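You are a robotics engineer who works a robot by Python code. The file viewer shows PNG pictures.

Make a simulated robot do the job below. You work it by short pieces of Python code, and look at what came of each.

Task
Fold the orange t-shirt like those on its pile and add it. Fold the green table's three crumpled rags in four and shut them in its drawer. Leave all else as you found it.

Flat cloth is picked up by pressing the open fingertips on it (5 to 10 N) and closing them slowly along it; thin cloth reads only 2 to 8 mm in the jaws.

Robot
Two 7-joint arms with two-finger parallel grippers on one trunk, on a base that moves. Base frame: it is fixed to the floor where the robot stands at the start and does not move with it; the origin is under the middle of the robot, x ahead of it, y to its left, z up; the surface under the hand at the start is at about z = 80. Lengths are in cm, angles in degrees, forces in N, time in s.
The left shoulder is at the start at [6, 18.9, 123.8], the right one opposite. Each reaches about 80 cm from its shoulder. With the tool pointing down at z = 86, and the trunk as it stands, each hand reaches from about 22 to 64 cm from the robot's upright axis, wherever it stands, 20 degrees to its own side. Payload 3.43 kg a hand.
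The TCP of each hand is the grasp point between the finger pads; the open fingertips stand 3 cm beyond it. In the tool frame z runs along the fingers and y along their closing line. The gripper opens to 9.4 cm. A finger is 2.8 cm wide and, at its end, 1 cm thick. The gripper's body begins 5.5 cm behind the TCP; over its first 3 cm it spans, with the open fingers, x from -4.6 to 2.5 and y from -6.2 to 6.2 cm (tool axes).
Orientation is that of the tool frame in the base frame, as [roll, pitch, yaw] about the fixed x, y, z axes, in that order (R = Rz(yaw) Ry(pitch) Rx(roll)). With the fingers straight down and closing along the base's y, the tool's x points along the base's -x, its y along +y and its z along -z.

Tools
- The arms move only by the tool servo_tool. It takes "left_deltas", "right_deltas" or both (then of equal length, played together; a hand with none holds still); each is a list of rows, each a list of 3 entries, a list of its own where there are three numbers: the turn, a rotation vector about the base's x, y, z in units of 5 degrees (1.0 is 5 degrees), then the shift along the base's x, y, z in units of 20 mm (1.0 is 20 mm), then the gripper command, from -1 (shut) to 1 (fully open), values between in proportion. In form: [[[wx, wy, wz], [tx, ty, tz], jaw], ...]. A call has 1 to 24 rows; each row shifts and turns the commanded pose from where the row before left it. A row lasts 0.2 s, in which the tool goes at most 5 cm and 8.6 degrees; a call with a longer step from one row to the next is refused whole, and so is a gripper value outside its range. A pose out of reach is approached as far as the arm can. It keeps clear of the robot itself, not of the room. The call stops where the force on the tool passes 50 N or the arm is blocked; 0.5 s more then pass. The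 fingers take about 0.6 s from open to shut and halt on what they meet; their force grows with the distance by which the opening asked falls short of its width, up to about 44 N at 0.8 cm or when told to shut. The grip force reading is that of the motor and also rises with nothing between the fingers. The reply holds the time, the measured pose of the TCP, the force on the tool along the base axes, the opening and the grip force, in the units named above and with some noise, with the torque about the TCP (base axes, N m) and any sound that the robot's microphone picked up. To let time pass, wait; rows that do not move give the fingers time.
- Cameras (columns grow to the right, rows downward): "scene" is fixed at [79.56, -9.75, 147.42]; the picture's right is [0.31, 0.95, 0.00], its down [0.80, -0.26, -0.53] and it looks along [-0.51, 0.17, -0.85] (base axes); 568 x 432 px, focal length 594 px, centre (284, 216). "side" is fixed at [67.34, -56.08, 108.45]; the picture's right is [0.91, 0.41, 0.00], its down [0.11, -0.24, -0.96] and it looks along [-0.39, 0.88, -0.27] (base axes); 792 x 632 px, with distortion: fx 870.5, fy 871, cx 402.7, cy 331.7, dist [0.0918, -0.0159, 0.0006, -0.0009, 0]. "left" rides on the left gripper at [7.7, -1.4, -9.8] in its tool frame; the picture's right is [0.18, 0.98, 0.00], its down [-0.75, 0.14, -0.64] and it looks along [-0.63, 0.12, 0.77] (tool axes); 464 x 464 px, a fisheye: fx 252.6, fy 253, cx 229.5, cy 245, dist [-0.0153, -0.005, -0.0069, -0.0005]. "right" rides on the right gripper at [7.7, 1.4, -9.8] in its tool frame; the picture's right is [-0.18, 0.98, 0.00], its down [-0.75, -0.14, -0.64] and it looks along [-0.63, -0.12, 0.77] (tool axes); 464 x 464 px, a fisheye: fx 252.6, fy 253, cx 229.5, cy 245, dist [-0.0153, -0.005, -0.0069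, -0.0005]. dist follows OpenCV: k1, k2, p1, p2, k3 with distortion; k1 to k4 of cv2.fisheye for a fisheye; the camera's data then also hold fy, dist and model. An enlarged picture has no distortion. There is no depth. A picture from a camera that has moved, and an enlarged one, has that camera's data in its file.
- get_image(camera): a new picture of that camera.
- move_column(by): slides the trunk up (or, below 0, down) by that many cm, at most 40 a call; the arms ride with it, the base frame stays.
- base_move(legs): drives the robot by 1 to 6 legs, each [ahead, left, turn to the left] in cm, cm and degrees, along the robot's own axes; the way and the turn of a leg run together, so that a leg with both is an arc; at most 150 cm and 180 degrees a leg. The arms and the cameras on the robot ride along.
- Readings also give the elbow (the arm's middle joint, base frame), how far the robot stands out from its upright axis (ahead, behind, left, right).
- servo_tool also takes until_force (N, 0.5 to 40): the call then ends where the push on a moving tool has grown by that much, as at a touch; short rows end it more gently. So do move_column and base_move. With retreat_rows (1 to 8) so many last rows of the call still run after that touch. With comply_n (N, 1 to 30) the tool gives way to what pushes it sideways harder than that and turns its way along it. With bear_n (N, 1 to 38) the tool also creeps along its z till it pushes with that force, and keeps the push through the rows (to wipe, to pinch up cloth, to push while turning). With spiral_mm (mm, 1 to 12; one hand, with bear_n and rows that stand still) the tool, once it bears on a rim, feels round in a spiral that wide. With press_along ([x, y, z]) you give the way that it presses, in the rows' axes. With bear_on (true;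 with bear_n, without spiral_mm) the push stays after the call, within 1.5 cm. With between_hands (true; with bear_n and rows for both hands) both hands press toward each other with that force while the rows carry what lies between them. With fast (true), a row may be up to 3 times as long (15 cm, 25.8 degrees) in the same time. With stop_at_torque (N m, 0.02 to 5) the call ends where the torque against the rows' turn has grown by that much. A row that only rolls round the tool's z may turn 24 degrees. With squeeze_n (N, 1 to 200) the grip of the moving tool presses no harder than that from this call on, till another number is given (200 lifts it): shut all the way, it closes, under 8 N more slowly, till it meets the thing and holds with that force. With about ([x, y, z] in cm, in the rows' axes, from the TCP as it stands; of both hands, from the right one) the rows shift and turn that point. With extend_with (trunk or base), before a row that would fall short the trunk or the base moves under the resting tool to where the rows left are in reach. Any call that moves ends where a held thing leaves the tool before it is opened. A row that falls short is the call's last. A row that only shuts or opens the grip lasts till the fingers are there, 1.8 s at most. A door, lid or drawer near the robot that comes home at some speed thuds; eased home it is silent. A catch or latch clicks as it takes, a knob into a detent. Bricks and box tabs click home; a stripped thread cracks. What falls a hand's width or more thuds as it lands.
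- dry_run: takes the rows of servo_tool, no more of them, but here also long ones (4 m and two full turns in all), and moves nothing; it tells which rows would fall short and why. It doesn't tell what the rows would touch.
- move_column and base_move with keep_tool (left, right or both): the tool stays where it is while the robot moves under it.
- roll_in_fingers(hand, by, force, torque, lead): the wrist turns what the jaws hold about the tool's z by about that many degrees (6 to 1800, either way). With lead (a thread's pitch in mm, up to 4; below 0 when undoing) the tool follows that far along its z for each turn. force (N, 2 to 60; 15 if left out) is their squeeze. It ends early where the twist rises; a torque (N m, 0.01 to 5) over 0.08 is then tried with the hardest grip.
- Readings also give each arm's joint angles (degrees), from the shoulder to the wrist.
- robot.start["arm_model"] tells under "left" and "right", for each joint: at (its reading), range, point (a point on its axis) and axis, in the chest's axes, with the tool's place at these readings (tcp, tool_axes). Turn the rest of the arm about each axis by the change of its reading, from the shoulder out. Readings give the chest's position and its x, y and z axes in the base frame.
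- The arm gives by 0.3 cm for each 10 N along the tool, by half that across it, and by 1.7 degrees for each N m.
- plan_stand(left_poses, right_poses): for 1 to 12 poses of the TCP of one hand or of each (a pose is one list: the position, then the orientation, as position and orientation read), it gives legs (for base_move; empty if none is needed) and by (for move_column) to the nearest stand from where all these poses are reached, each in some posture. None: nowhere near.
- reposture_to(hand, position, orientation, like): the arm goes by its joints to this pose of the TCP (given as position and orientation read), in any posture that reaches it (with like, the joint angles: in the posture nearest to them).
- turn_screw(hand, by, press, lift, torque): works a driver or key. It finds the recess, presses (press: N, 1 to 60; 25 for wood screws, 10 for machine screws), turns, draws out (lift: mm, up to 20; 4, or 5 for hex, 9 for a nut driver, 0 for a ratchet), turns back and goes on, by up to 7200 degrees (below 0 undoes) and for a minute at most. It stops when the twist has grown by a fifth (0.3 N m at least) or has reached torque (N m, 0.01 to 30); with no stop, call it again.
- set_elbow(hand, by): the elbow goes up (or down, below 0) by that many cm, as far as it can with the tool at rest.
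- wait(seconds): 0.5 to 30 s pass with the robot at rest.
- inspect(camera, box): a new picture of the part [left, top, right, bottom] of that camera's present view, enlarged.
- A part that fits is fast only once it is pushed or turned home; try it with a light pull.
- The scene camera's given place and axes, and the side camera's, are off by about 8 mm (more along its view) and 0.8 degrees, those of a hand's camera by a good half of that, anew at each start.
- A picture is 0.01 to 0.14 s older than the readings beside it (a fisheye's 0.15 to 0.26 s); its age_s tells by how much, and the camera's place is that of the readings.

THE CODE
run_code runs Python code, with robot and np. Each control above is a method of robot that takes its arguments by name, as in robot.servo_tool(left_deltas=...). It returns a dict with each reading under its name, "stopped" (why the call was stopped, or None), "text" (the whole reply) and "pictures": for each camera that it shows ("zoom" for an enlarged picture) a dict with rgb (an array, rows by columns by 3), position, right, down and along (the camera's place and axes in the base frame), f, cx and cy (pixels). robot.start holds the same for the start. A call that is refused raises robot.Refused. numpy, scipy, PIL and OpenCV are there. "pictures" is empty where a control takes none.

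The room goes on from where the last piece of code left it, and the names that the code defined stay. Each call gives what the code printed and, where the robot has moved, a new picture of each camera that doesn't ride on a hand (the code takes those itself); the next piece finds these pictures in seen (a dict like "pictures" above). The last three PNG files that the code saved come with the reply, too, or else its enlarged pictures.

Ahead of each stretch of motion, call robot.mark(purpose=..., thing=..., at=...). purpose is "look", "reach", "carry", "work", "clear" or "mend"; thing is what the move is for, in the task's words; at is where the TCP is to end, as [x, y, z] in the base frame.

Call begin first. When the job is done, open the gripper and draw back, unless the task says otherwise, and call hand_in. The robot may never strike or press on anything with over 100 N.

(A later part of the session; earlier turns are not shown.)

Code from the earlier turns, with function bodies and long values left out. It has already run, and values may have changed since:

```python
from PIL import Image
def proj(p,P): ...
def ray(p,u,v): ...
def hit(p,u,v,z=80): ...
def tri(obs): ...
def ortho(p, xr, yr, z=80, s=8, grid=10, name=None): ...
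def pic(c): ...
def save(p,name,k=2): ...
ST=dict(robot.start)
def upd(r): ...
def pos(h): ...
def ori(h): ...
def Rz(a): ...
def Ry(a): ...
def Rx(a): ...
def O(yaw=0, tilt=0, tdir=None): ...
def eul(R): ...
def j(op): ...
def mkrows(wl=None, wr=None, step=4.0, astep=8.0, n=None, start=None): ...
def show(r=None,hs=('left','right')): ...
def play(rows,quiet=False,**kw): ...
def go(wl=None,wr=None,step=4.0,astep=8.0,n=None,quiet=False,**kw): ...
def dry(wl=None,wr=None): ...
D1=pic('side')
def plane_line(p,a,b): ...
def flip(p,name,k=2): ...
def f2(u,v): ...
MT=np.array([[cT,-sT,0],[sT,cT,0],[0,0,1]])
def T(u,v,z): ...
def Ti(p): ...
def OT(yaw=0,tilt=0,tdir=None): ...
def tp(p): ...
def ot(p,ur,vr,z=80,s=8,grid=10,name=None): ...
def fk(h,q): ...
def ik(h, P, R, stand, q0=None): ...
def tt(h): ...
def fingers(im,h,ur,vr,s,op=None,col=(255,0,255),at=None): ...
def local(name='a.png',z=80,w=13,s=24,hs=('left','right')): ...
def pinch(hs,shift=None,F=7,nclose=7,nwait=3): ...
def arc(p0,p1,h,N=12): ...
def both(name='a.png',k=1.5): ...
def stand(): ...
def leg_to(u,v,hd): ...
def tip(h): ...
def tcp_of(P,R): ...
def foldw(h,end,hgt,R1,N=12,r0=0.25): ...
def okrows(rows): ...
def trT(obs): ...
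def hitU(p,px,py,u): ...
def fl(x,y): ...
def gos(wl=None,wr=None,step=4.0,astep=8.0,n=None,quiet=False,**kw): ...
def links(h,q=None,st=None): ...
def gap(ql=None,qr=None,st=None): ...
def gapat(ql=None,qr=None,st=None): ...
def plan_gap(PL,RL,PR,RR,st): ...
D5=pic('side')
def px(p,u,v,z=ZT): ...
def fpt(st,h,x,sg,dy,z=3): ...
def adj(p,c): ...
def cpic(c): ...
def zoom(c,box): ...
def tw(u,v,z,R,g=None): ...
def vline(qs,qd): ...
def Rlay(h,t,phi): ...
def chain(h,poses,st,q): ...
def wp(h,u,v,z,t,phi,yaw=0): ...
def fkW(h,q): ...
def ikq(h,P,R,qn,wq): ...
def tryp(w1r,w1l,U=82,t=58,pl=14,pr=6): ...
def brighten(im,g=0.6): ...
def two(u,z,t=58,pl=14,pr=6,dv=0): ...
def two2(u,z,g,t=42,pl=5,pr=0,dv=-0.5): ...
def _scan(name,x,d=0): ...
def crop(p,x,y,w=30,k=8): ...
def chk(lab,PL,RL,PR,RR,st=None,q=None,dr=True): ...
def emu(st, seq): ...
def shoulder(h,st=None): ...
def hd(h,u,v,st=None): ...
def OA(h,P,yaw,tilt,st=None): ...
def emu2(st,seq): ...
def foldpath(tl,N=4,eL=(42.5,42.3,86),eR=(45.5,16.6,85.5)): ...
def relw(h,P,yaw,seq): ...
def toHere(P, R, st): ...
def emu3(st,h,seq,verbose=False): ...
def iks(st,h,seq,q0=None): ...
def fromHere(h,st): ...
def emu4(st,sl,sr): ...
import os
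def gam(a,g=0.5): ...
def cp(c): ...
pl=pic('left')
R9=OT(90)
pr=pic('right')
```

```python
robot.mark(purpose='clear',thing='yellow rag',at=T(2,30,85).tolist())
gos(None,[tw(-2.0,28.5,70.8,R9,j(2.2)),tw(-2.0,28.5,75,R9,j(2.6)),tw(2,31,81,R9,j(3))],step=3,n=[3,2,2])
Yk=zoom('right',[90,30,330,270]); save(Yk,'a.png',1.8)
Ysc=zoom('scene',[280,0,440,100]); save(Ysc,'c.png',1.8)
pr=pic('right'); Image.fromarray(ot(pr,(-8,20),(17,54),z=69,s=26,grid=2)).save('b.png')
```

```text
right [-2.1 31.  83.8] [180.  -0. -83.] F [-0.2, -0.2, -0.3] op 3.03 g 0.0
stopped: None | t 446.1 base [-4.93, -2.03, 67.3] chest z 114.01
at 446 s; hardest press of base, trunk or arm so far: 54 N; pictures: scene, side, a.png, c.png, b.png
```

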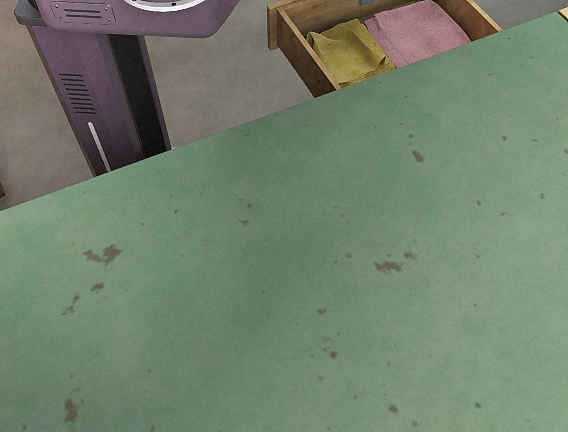

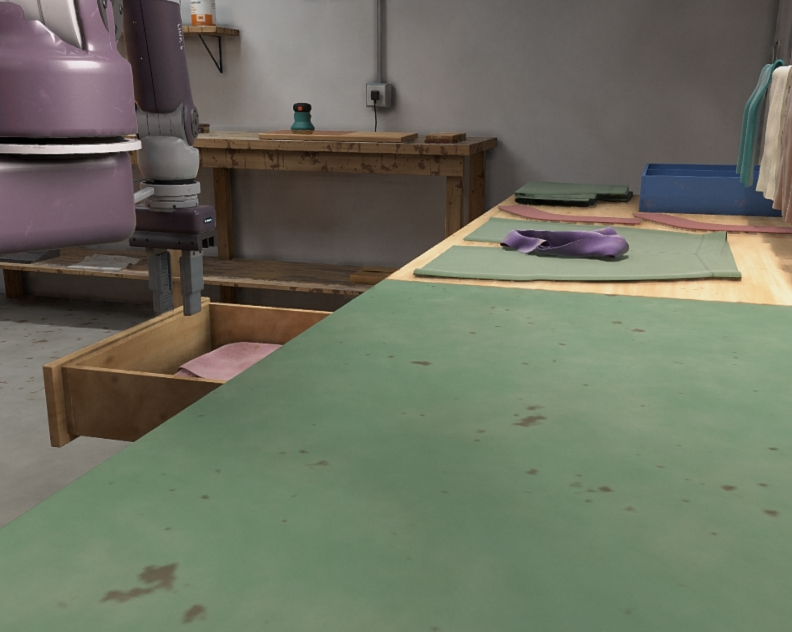

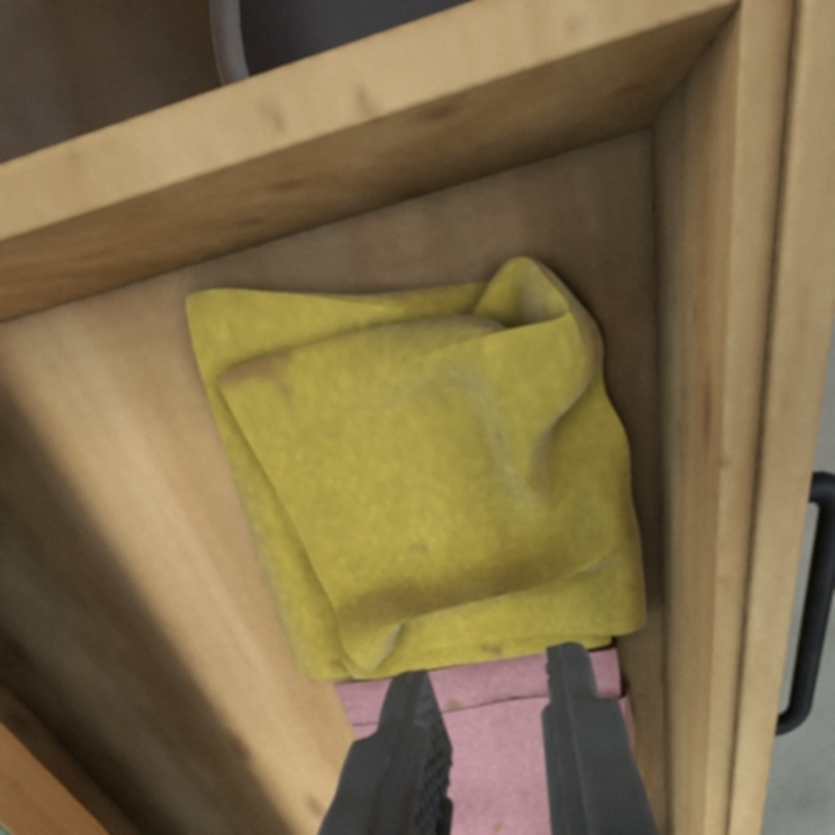

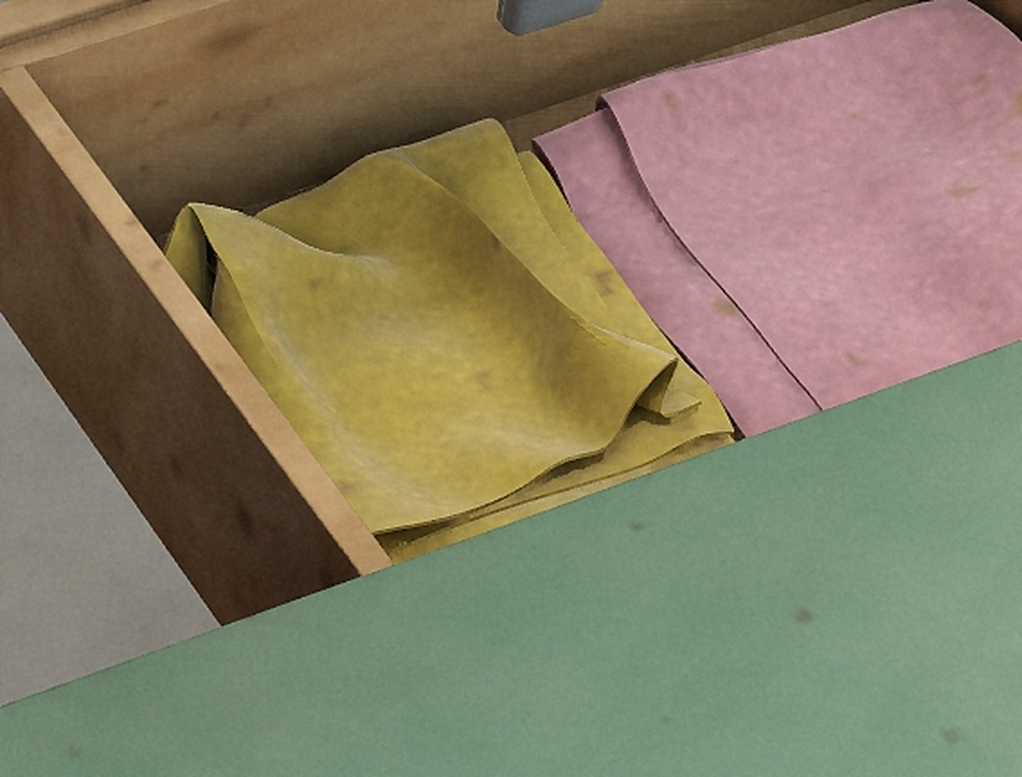

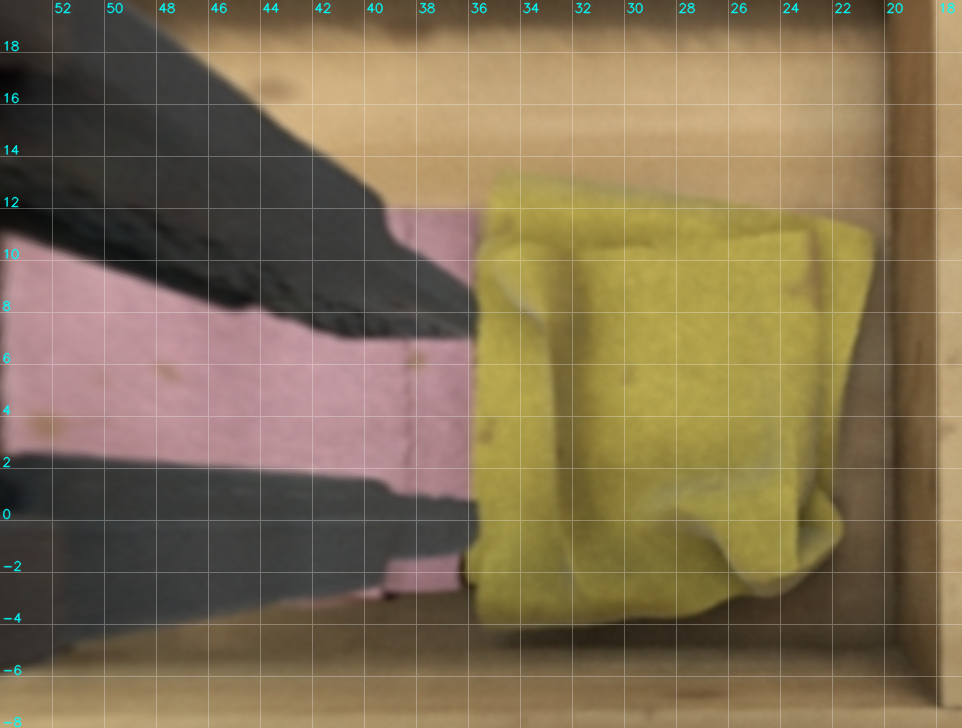

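```python
k=1/1.8
for nm,a,b in [('peak',(190,204),(568,312)),('ridge end',(676,358),(372,668)),('spot',(484,380),(419,546)),('crease corner',(493,120),(640,632))]:
    X,e=tri([(Ysc,a[0]*k,a[1]*k),(Yk,b[0]*k,b[1]*k)]); print(nm,Ti(X).round(1),np.round(e,1))
```

```text
peak [-1.9 22.8 71.5] [0.6 0.6]
ridge end [ 8.8 33.4 70.6] [0.9 0.9]
spot [ 5.4 29.2 68.4] [0.8 0.8]
crease corner [-4.  34.6 69.4] [0.9 0.9]
at 446 s; hardest press of base, trunk or arm so far: 54 N; pictures: none, as the robot has not moved
```

```python
import cv2
cur=np.mean([pic('side')['rgb'].astype(float) for _ in range(3)],0)
box=(490,215,640,270)
def cr(a): return cv2.resize(np.clip(a[box[1]:box[3],box[0]:box[2]],0,255).astype(np.uint8),None,fx=8,fy=8,interpolation=cv2.INTER_CUBIC)
ims=[cr(robot.start['pictures']['side']['rgb']),cr(D1['rgb']),cr(D5['rgb']),cr(cur)]
Image.fromarray(np.vstack(ims)).save('a.png')
both('c.png')
print(sorted(os.listdir('pics'))[:5],len(os.listdir('pics')))
```

```text
['000_left.json', '000_left.png', '000_right.json', '000_right.png', '000_scene.json'] 1420
at 446 s; hardest press of base, trunk or arm so far: 54 N; pictures: a.png, c.png
```

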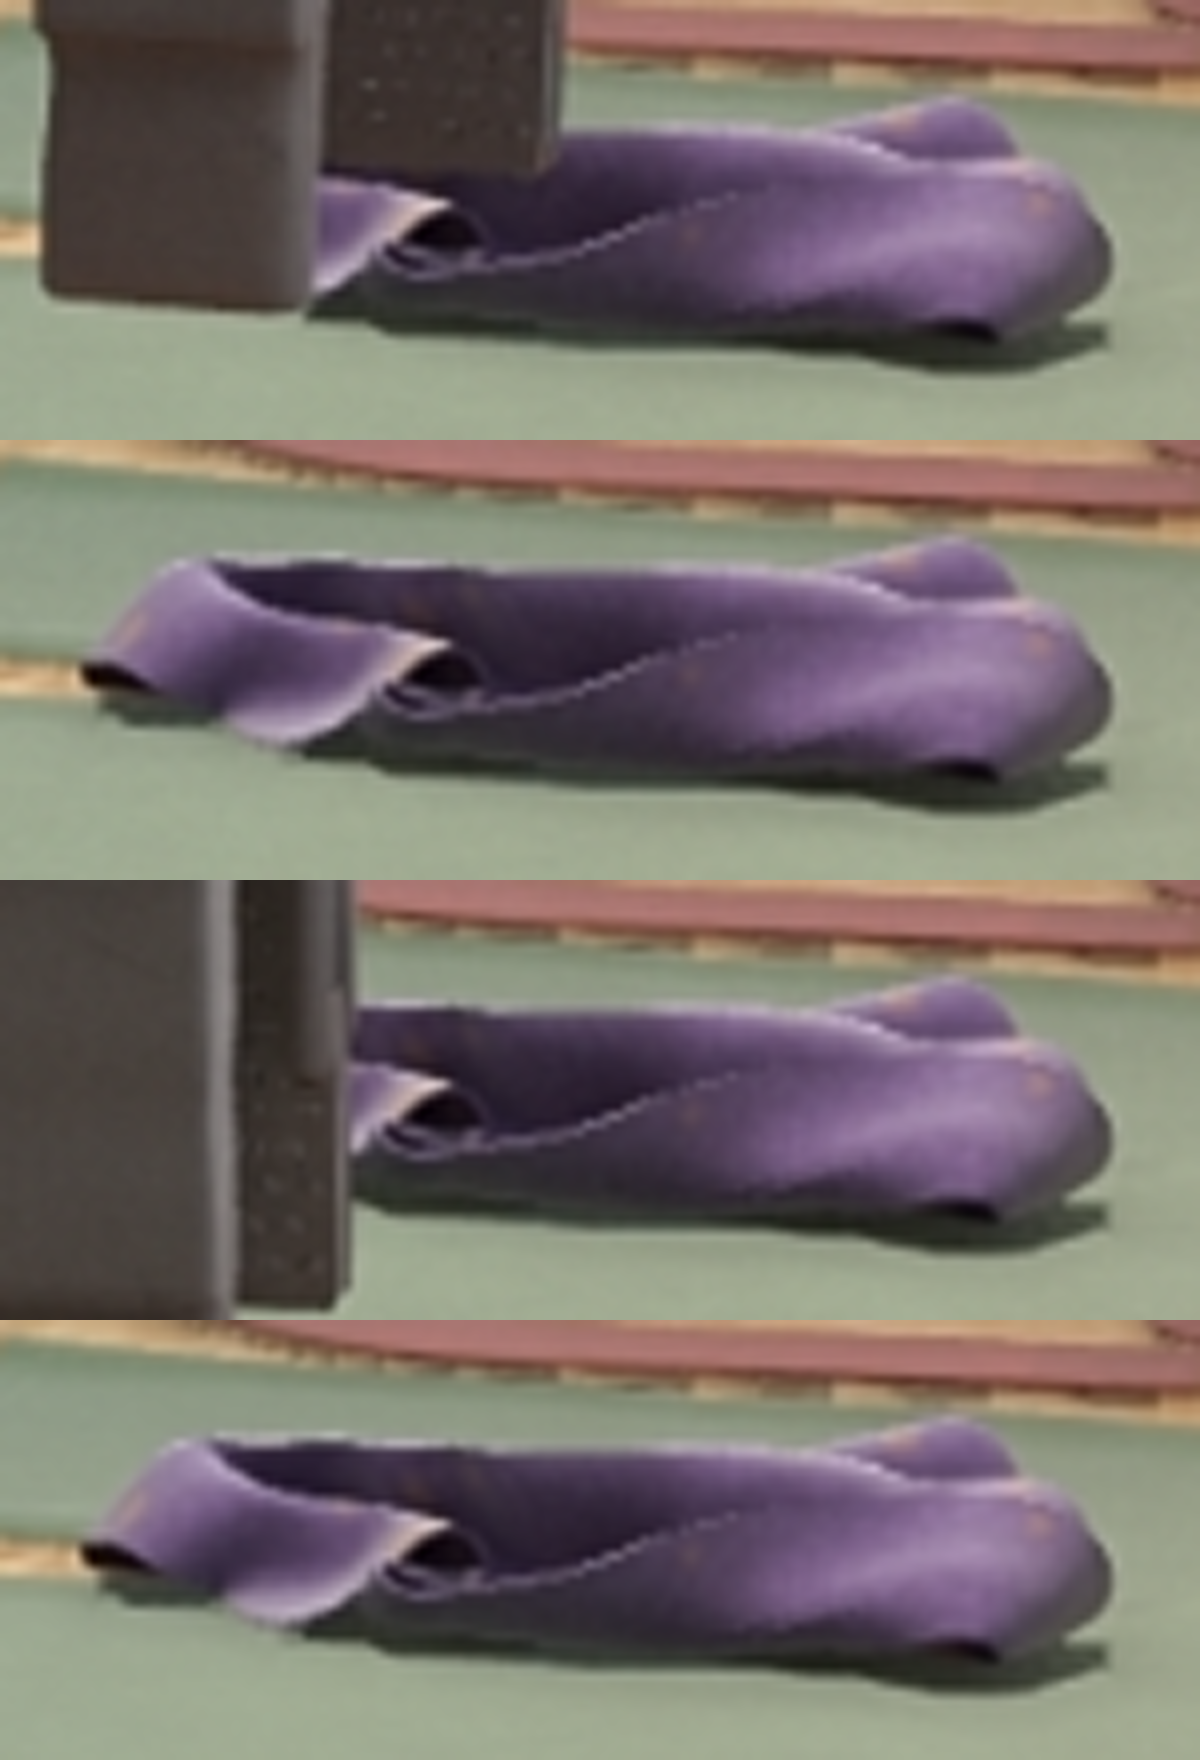

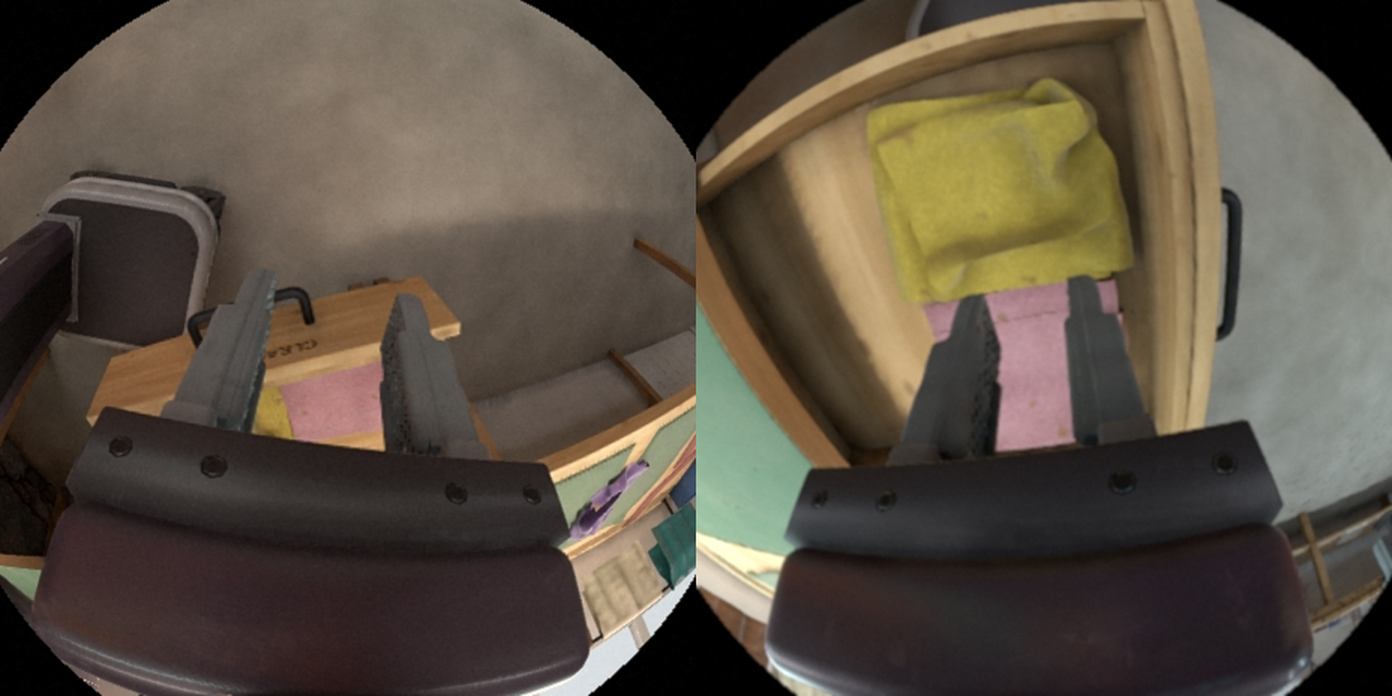

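```python
import json,glob
fs=sorted(glob.glob('pics/*_left.json')+glob.glob('pics/*_right.json'))
print(len(fs)); d=json.load(open(fs[-1])); print({k_:(v_ if not isinstance(v_,list) or len(v_)<6 else '...') for k_,v_ in d.items()})
def loadp(f):
    d=json.load(open(f)); p=dict(pic0); p.update(d); p['rgb']=np.array(Image.open(f[:-5]+'.png').convert('RGB')); return p
pic0={k_:v_ for k_,v_ in pl.items() if k_!='rgb'}
for f in fs:
    d=json.load(open(f))
    if 'position' in d:
        q=Ti(d['position'])
        if q[0]<19: print(os.path.basename(f),q.round(),(MT.T@np.array(d['along'])).round(2))
```

```text
205
{'position': [-2.54, 23.27, 93.58], 'right': [-0.9982, 0.0589, 0.008], 'down': [0.0504, 0.7669, 0.6398], 'along': [0.0316, 0.639, -0.7685], 'f': 252.6, 'cx': 229.5, 'cy': 245.0, 'fy': 253.0, 'dist': [-0.0153, -0.005, -0.0069, -0.0005], 'model': 'fisheye', 'age_s': 0.245}
045_left.json [-11.  60. 103.] [ 0.67 -0.51 -0.54]
808_left.json [-13.  35. 101.] [ 0.71 -0.05 -0.7 ]
815_left.json [ 4. 43. 80.] [ 0.66 -0.63 -0.4 ]
822_left.json [ 7. 43. 77.] [ 0.67 -0.63 -0.4 ]
826_left.json [-11.  43.  77.] [ 0.66 -0.64 -0.39]
831_left.json [-21.  43.  77.] [ 0.66 -0.64 -0.39]
834_left.json [-21.  43.  77.] [ 0.66 -0.64 -0.39]
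852_left.json [-27.  41. 110.] [ 0.63  0.05 -0.77]
860_left.json [-27.  41. 110.] [ 0.63  0.05 -0.77]
878_left.json [-27.  41. 102.] [ 0.63  0.05 -0.77]
879_right.json [ 14.  37. 101.] [ 0.11  0.63 -0.77]
882_right.json [ 14.  37. 101.] [ 0.11  0.63 -0.77]
886_right.json [ 5. 37. 89.] [ 0.12  0.63 -0.77]
892_right.json [-3. 37. 82.] [ 0.12  0.63 -0.77]
905_right.json [ 0. 33. 94.] [ 0.12  0.63 -0.77]
927_right.json [ 11.  21. 100.] [ 0.12  0.63 -0.77]
932_right.json [ 4. 21. 90.] [ 0.12  0.63 -0.77]
938_right.json [-4. 21. 83.] [ 0.12  0.63 -0.76]
945_right.json [ 1. 23. 94.] [ 0.11  0.63 -0.77]
950_left.json [-27.  41. 102.] [ 0.63  0.05 -0.77]
951_right.json [ 1. 23. 94.] [ 0.11  0.63 -0.77]
at 446 s; hardest press of base, trunk or arm so far: 54 N; pictures: none, as the robot has not moved
```

```python
ims=[]
for n_ in ['045_left','808_left','815_left','860_left']:
    p=loadp('pics/%s.json'%n_); p['rgb']=gam(p['rgb'],0.55)
    ims.append(ot(p,(-40,100),(-130,110),z=0,s=3.6,grid=20))
Image.fromarray(np.vstack([np.hstack(ims[:2]),np.hstack(ims[2:])])).save('a.png')
```

```text
at 446 s; hardest press of base, trunk or arm so far: 54 N; pictures: a.png
```

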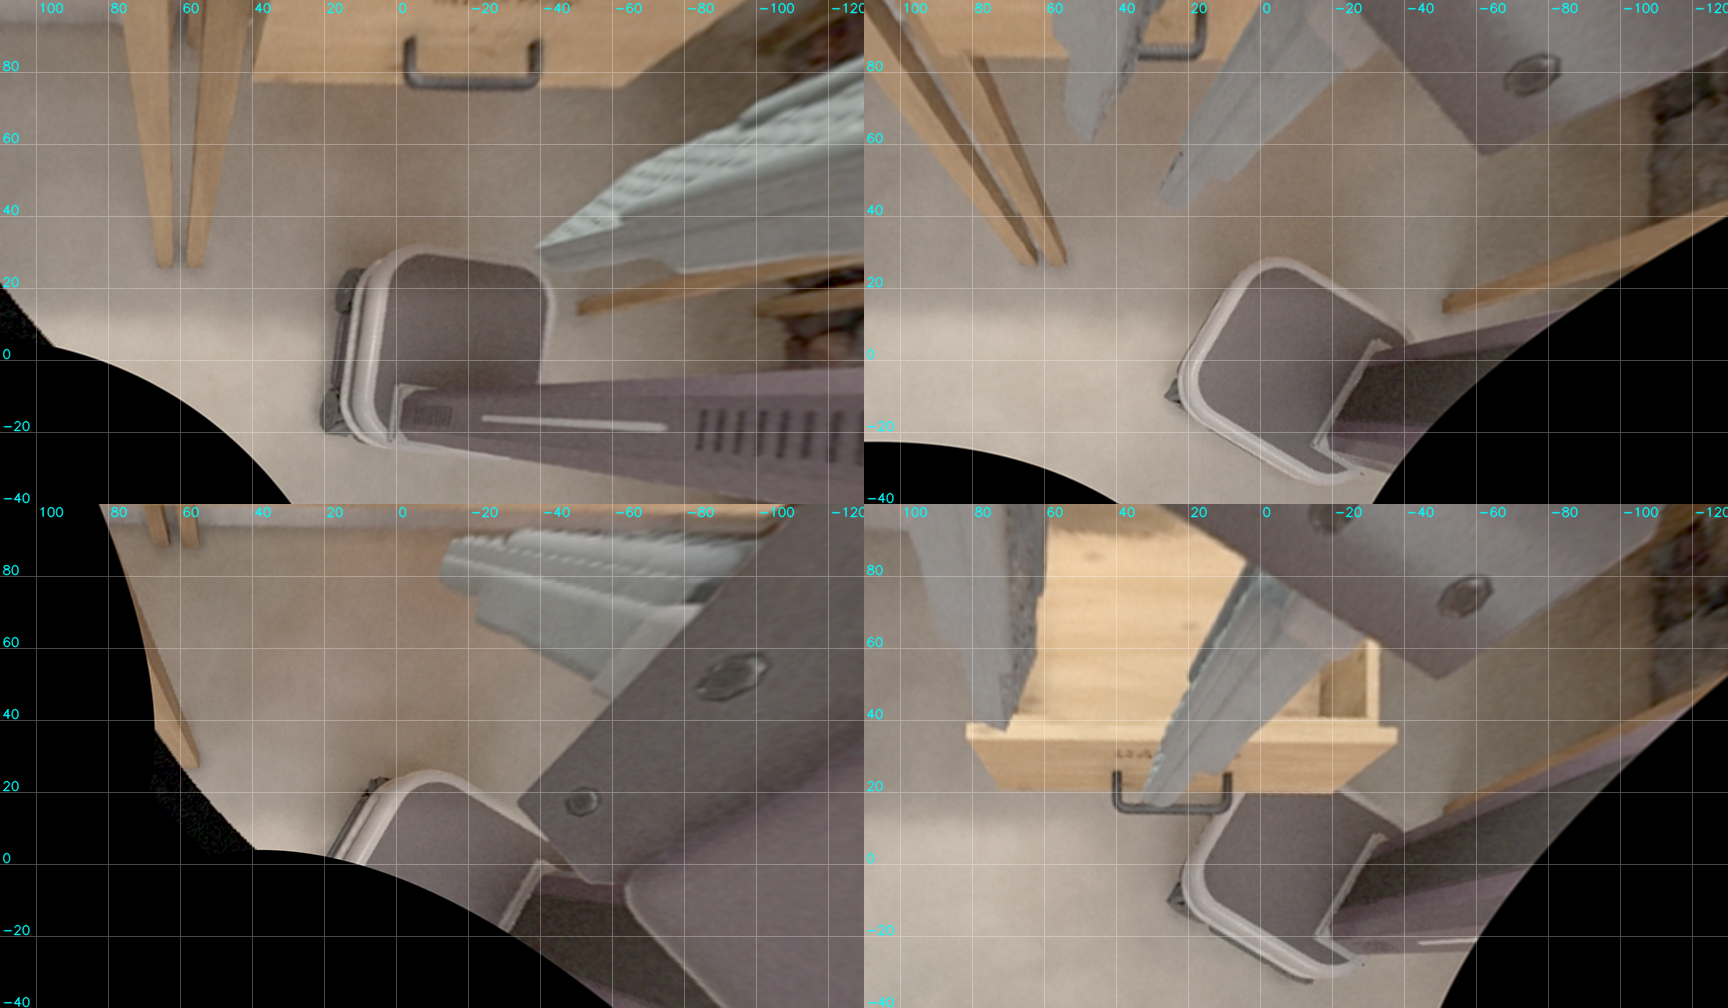

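```python
Ul=zoom('left',[372,296,442,366]); Us=zoom('side',[490,200,640,280])
Image.fromarray(np.hstack([ot(Ul,(20,70),(65,115),z=83,s=16,grid=5),ot(Us,(20,70),(65,115),z=83,s=16,grid=5)])).save('a.png')
save(Ul,'b.png',2)
```

```text
at 446 s; hardest press of base, trunk or arm so far: 54 N; pictures: a.png, b.png
```

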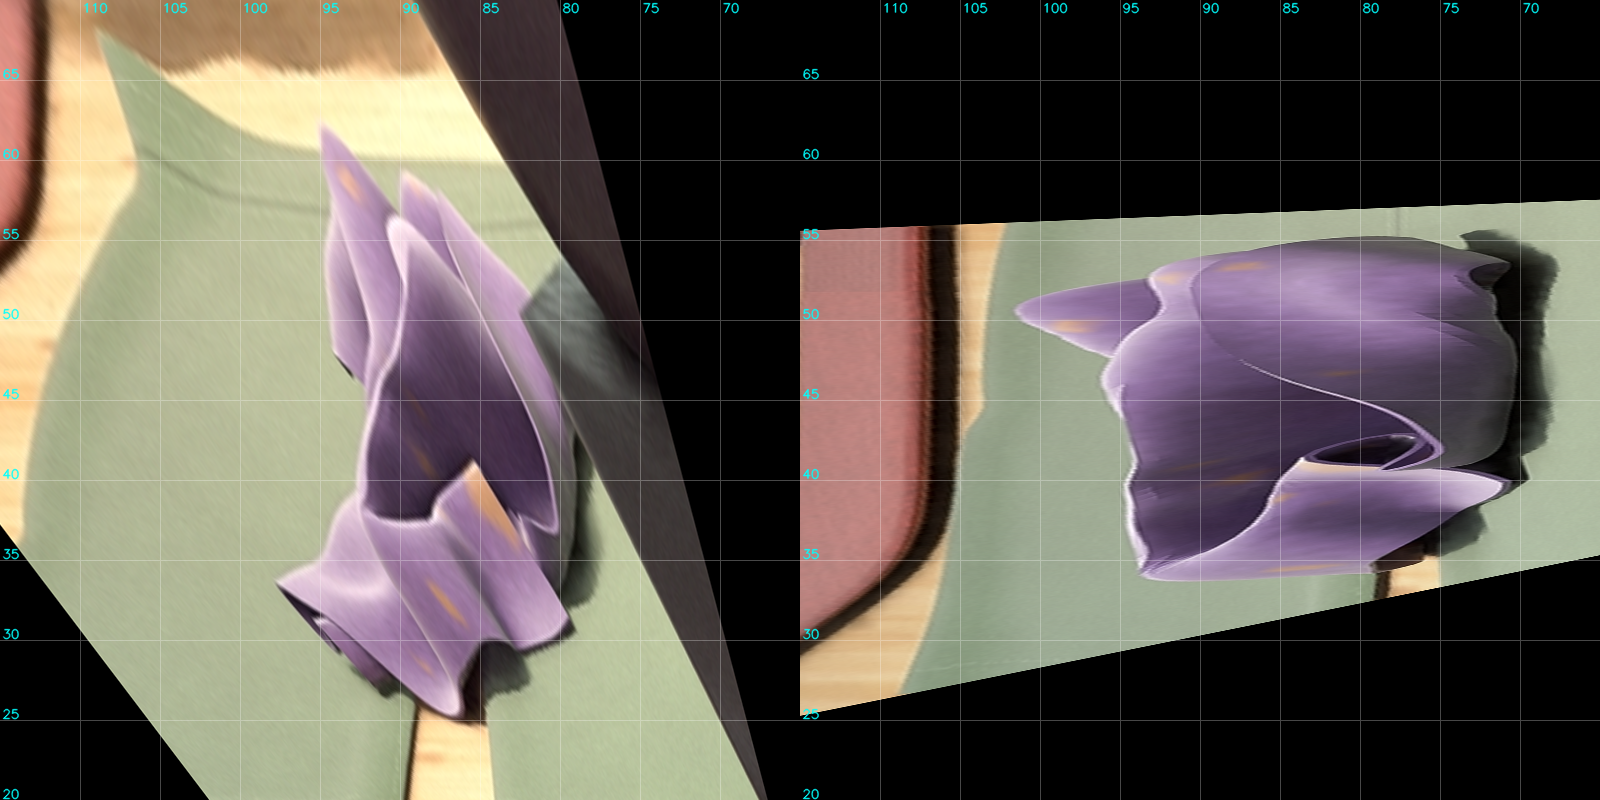

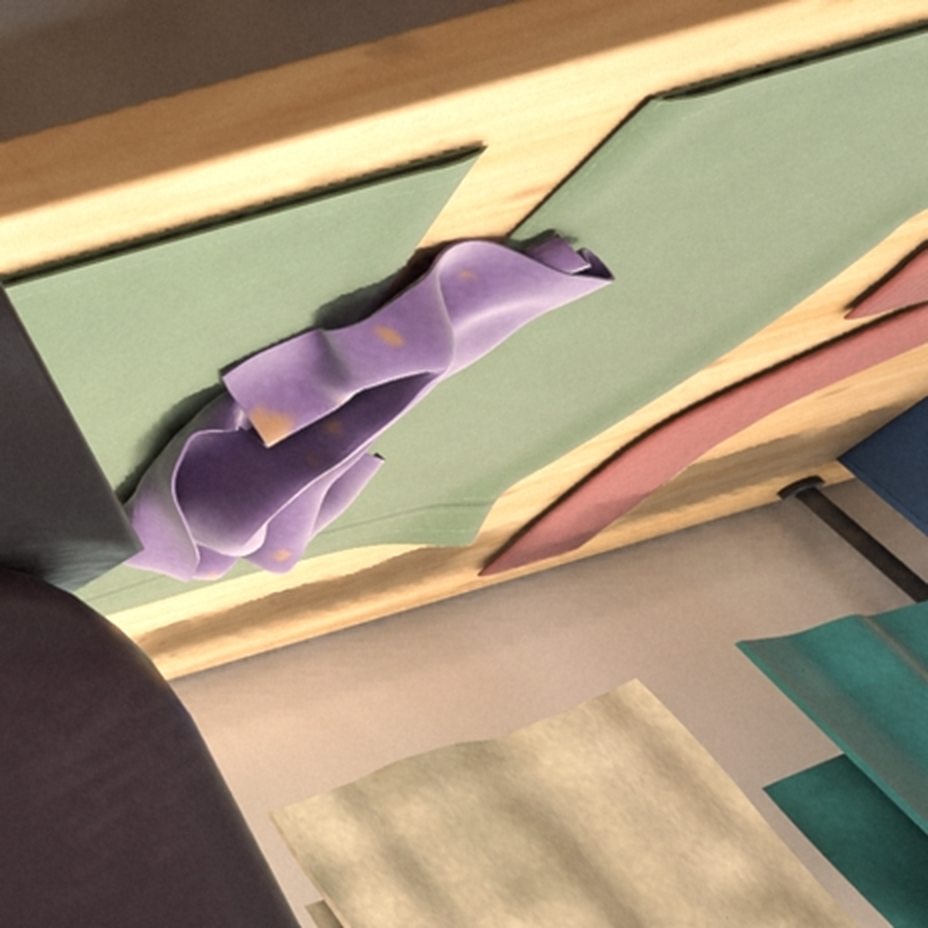

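```python
robot.mark(purpose='reach',thing='third crumpled rag (purple)',at=T(41,88,88).tolist())
r=upd(robot.move_column(by=10)); show(r)
r=upd(robot.base_move(legs=[leg_to(-4,90,0)])); show(r); print(stand(),Ti(tip('left')),Ti(tip('right')))
ps=both('c.png')
```

```text
left [-24.2  38.6 101.9] [169.  -4. 168.] F [-0.8, -1.2, 0.0] op 4.55 g 0.1
right [-2.  31.  93.7] [180.  -0. -83.] F [-0.4, -0.3, -0.3] op 3.03 g 0.1
stopped: None | t 447.9 base [-4.93, -2.03, 67.3] chest z 123.99
left [ 11.5 125.8 102. ] [169.  -4. 107.] F [-1.2, 0.2, -0.5] op 4.55 g 0.1
right [ 15.6 102.7  93.8] [ 180.    0. -144.] F [-0.3, 0.3, -0.3] op 3.03 g 0.0
stopped: None | t 453.1 base [-14.77, 89.31, 6.1] chest z 123.96
[ -2.98634638  90.47381243  -1.4        123.96      ] [ 28.35412386 123.49027538  99.091663  ] [28.86769714 99.79696604 90.78011423]
at 453 s; hardest press of base, trunk or arm so far: 54 N; pictures: scene, side, c.png
```

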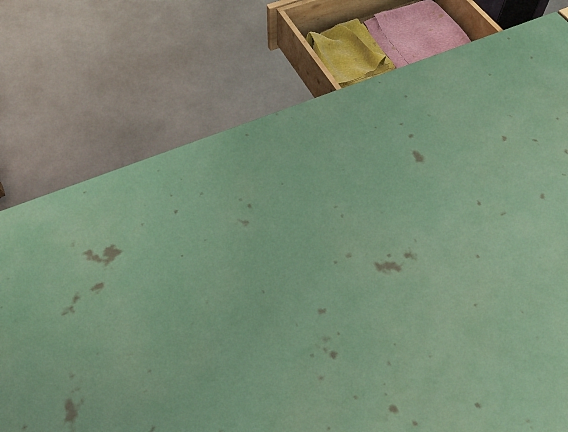

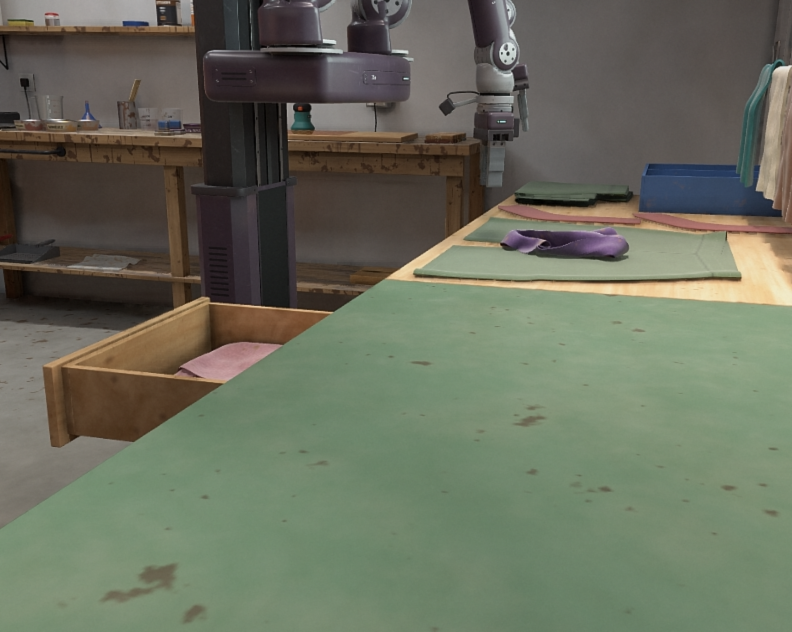

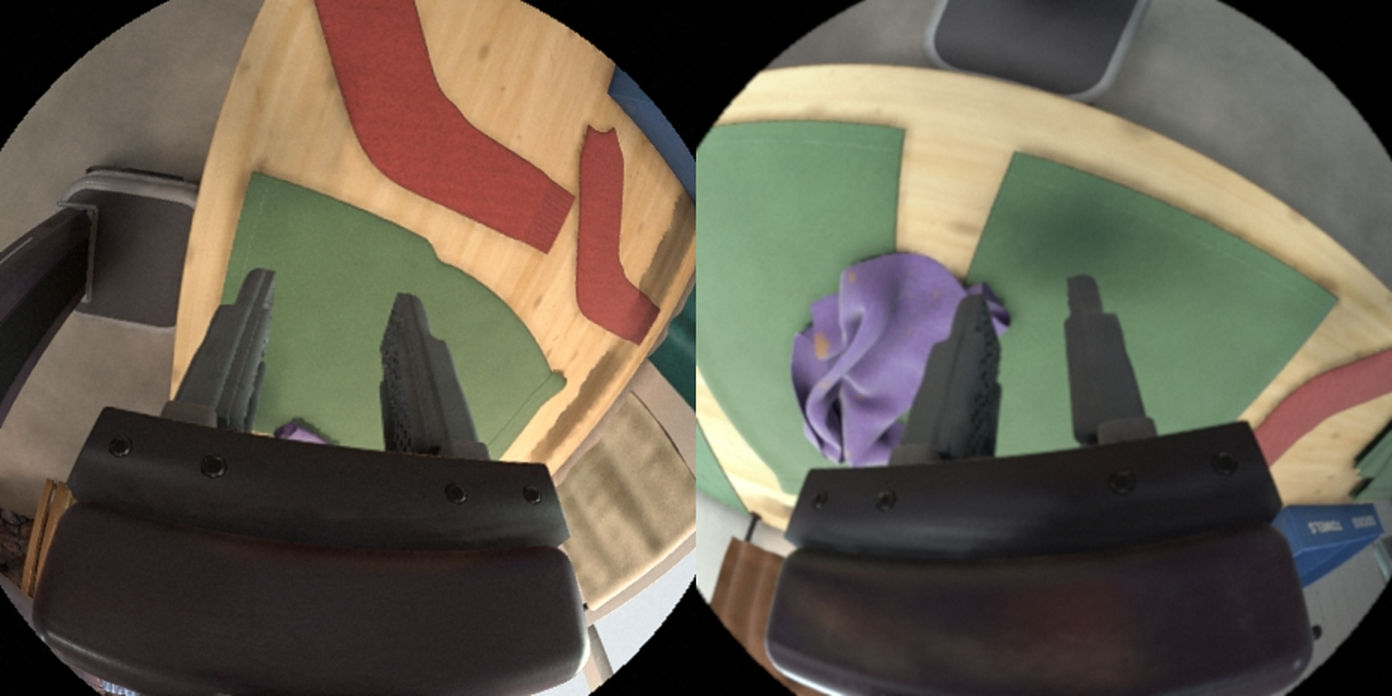

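```python
U0=zoom('right',[50,150,220,320])
wl=[tw(34,114,99,OA('left',(34,114),-86,3),j(6)),tw(41,104,98,OT(-90),j(8))]
wr=[tw(34,90,96,OT(60),j(6)),tw(42,82,96,OT(90),j(8))]
gos(wl,wr,step=4,astep=8); print(gap(),ST['left_joint angles'],ST['right_joint angles'])
U1l,U1r=both('c.png')
Image.fromarray(np.hstack([ot(p_,(26,60),(72,102),z=83,s=22,grid=2) for p_ in (U1l,U1r,U0)])).save('a.png')
```

```text
left [ 27.2 108.4 100.9] [180.  -0.  97.] F [-1.3, 0.0, -0.2] op 7.96 g 0.0
right [31.  86.7 99. ] [180.   0. -82.] F [-0.5, 0.1, -0.3] op 8.03 g 0.1
stopped: None | t 455.6 base [-14.78, 89.3, 6.1] chest z 123.77
21.9 [-6.5, 21.3, 39.6, 89.4, -0.3, 29.6, -81.8] [-16.6, 43.1, 9.4, 101.2, 0.0, 26.2, -74.8]
at 456 s; hardest press of base, trunk or arm so far: 54 N; pictures: scene, side, c.png, a.png
```

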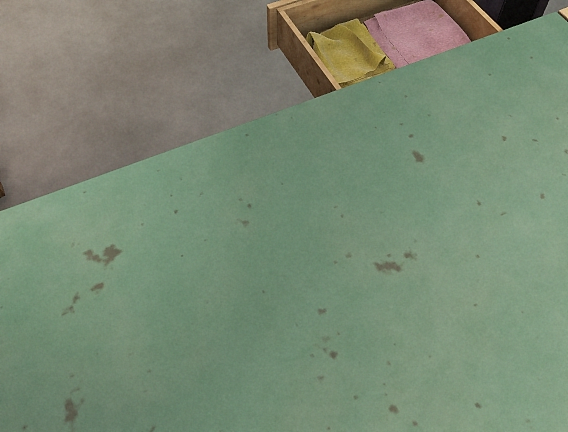

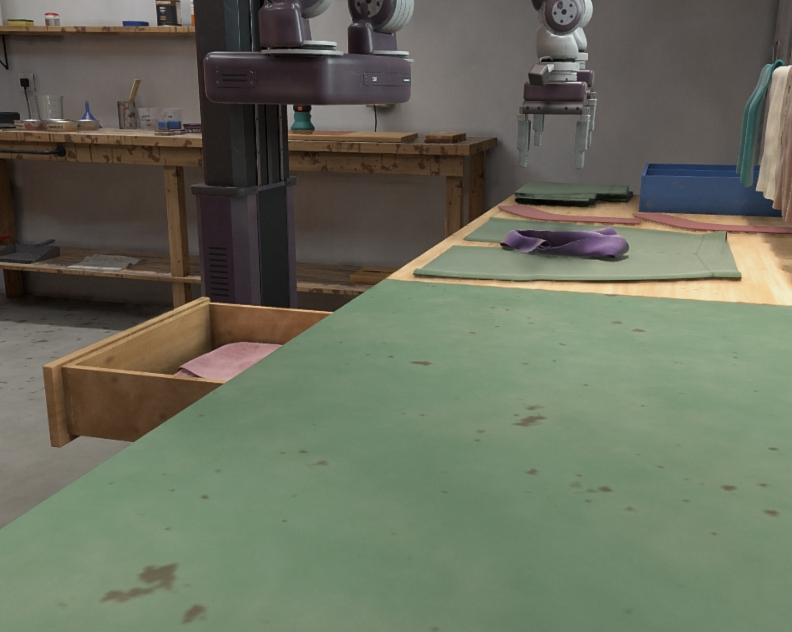

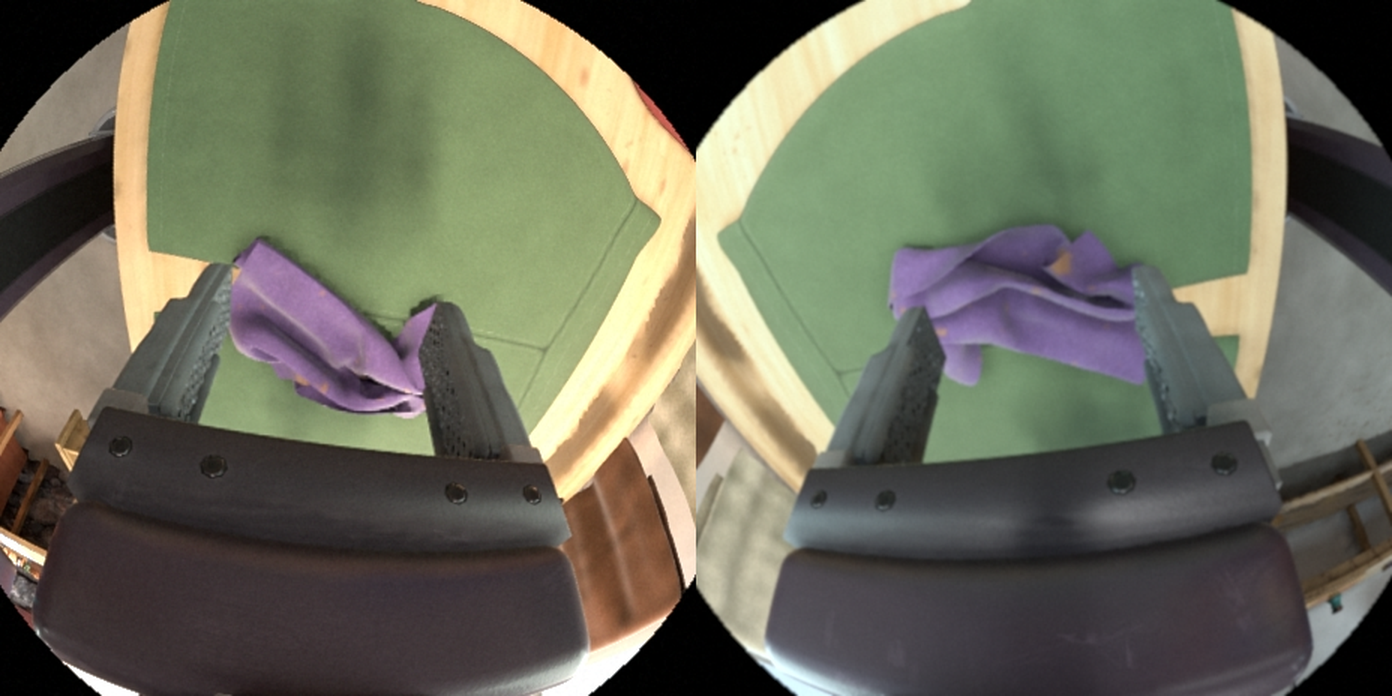

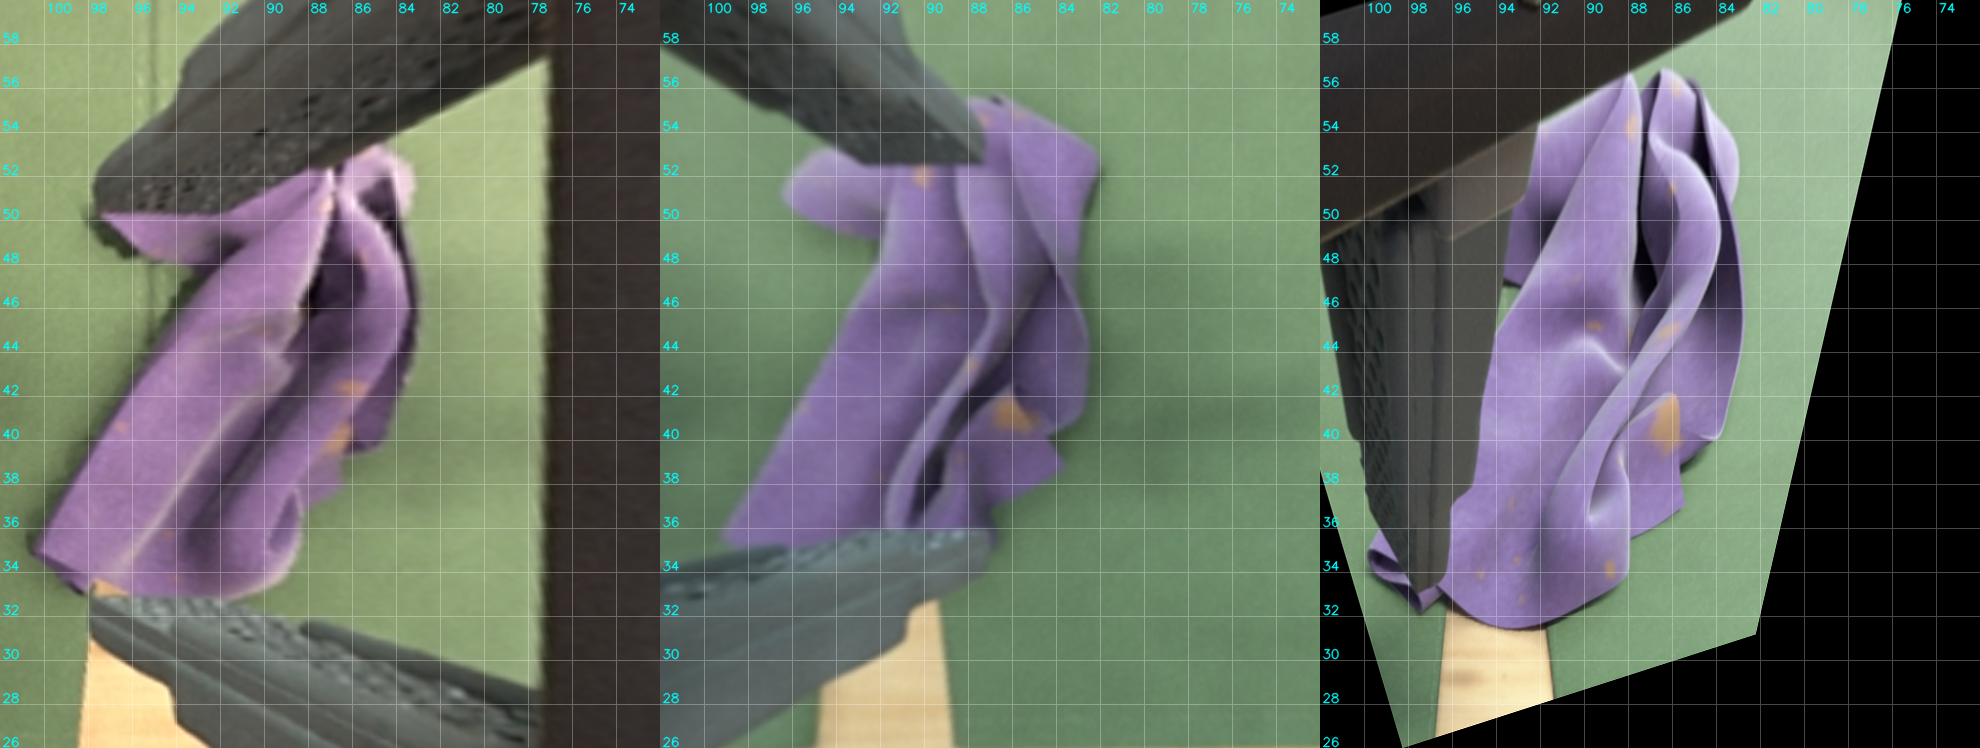

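```python
U2l=zoom('left',[140,140,300,300]); U2r=zoom('right',[120,115,310,305])
save(U2l,'a.png',2.4); save(U2r,'b.png',2.4); save(U0,'c.png',2.4)
```

```text
at 456 s; hardest press of base, trunk or arm so far: 54 N; pictures: a.png, b.png, c.png
```

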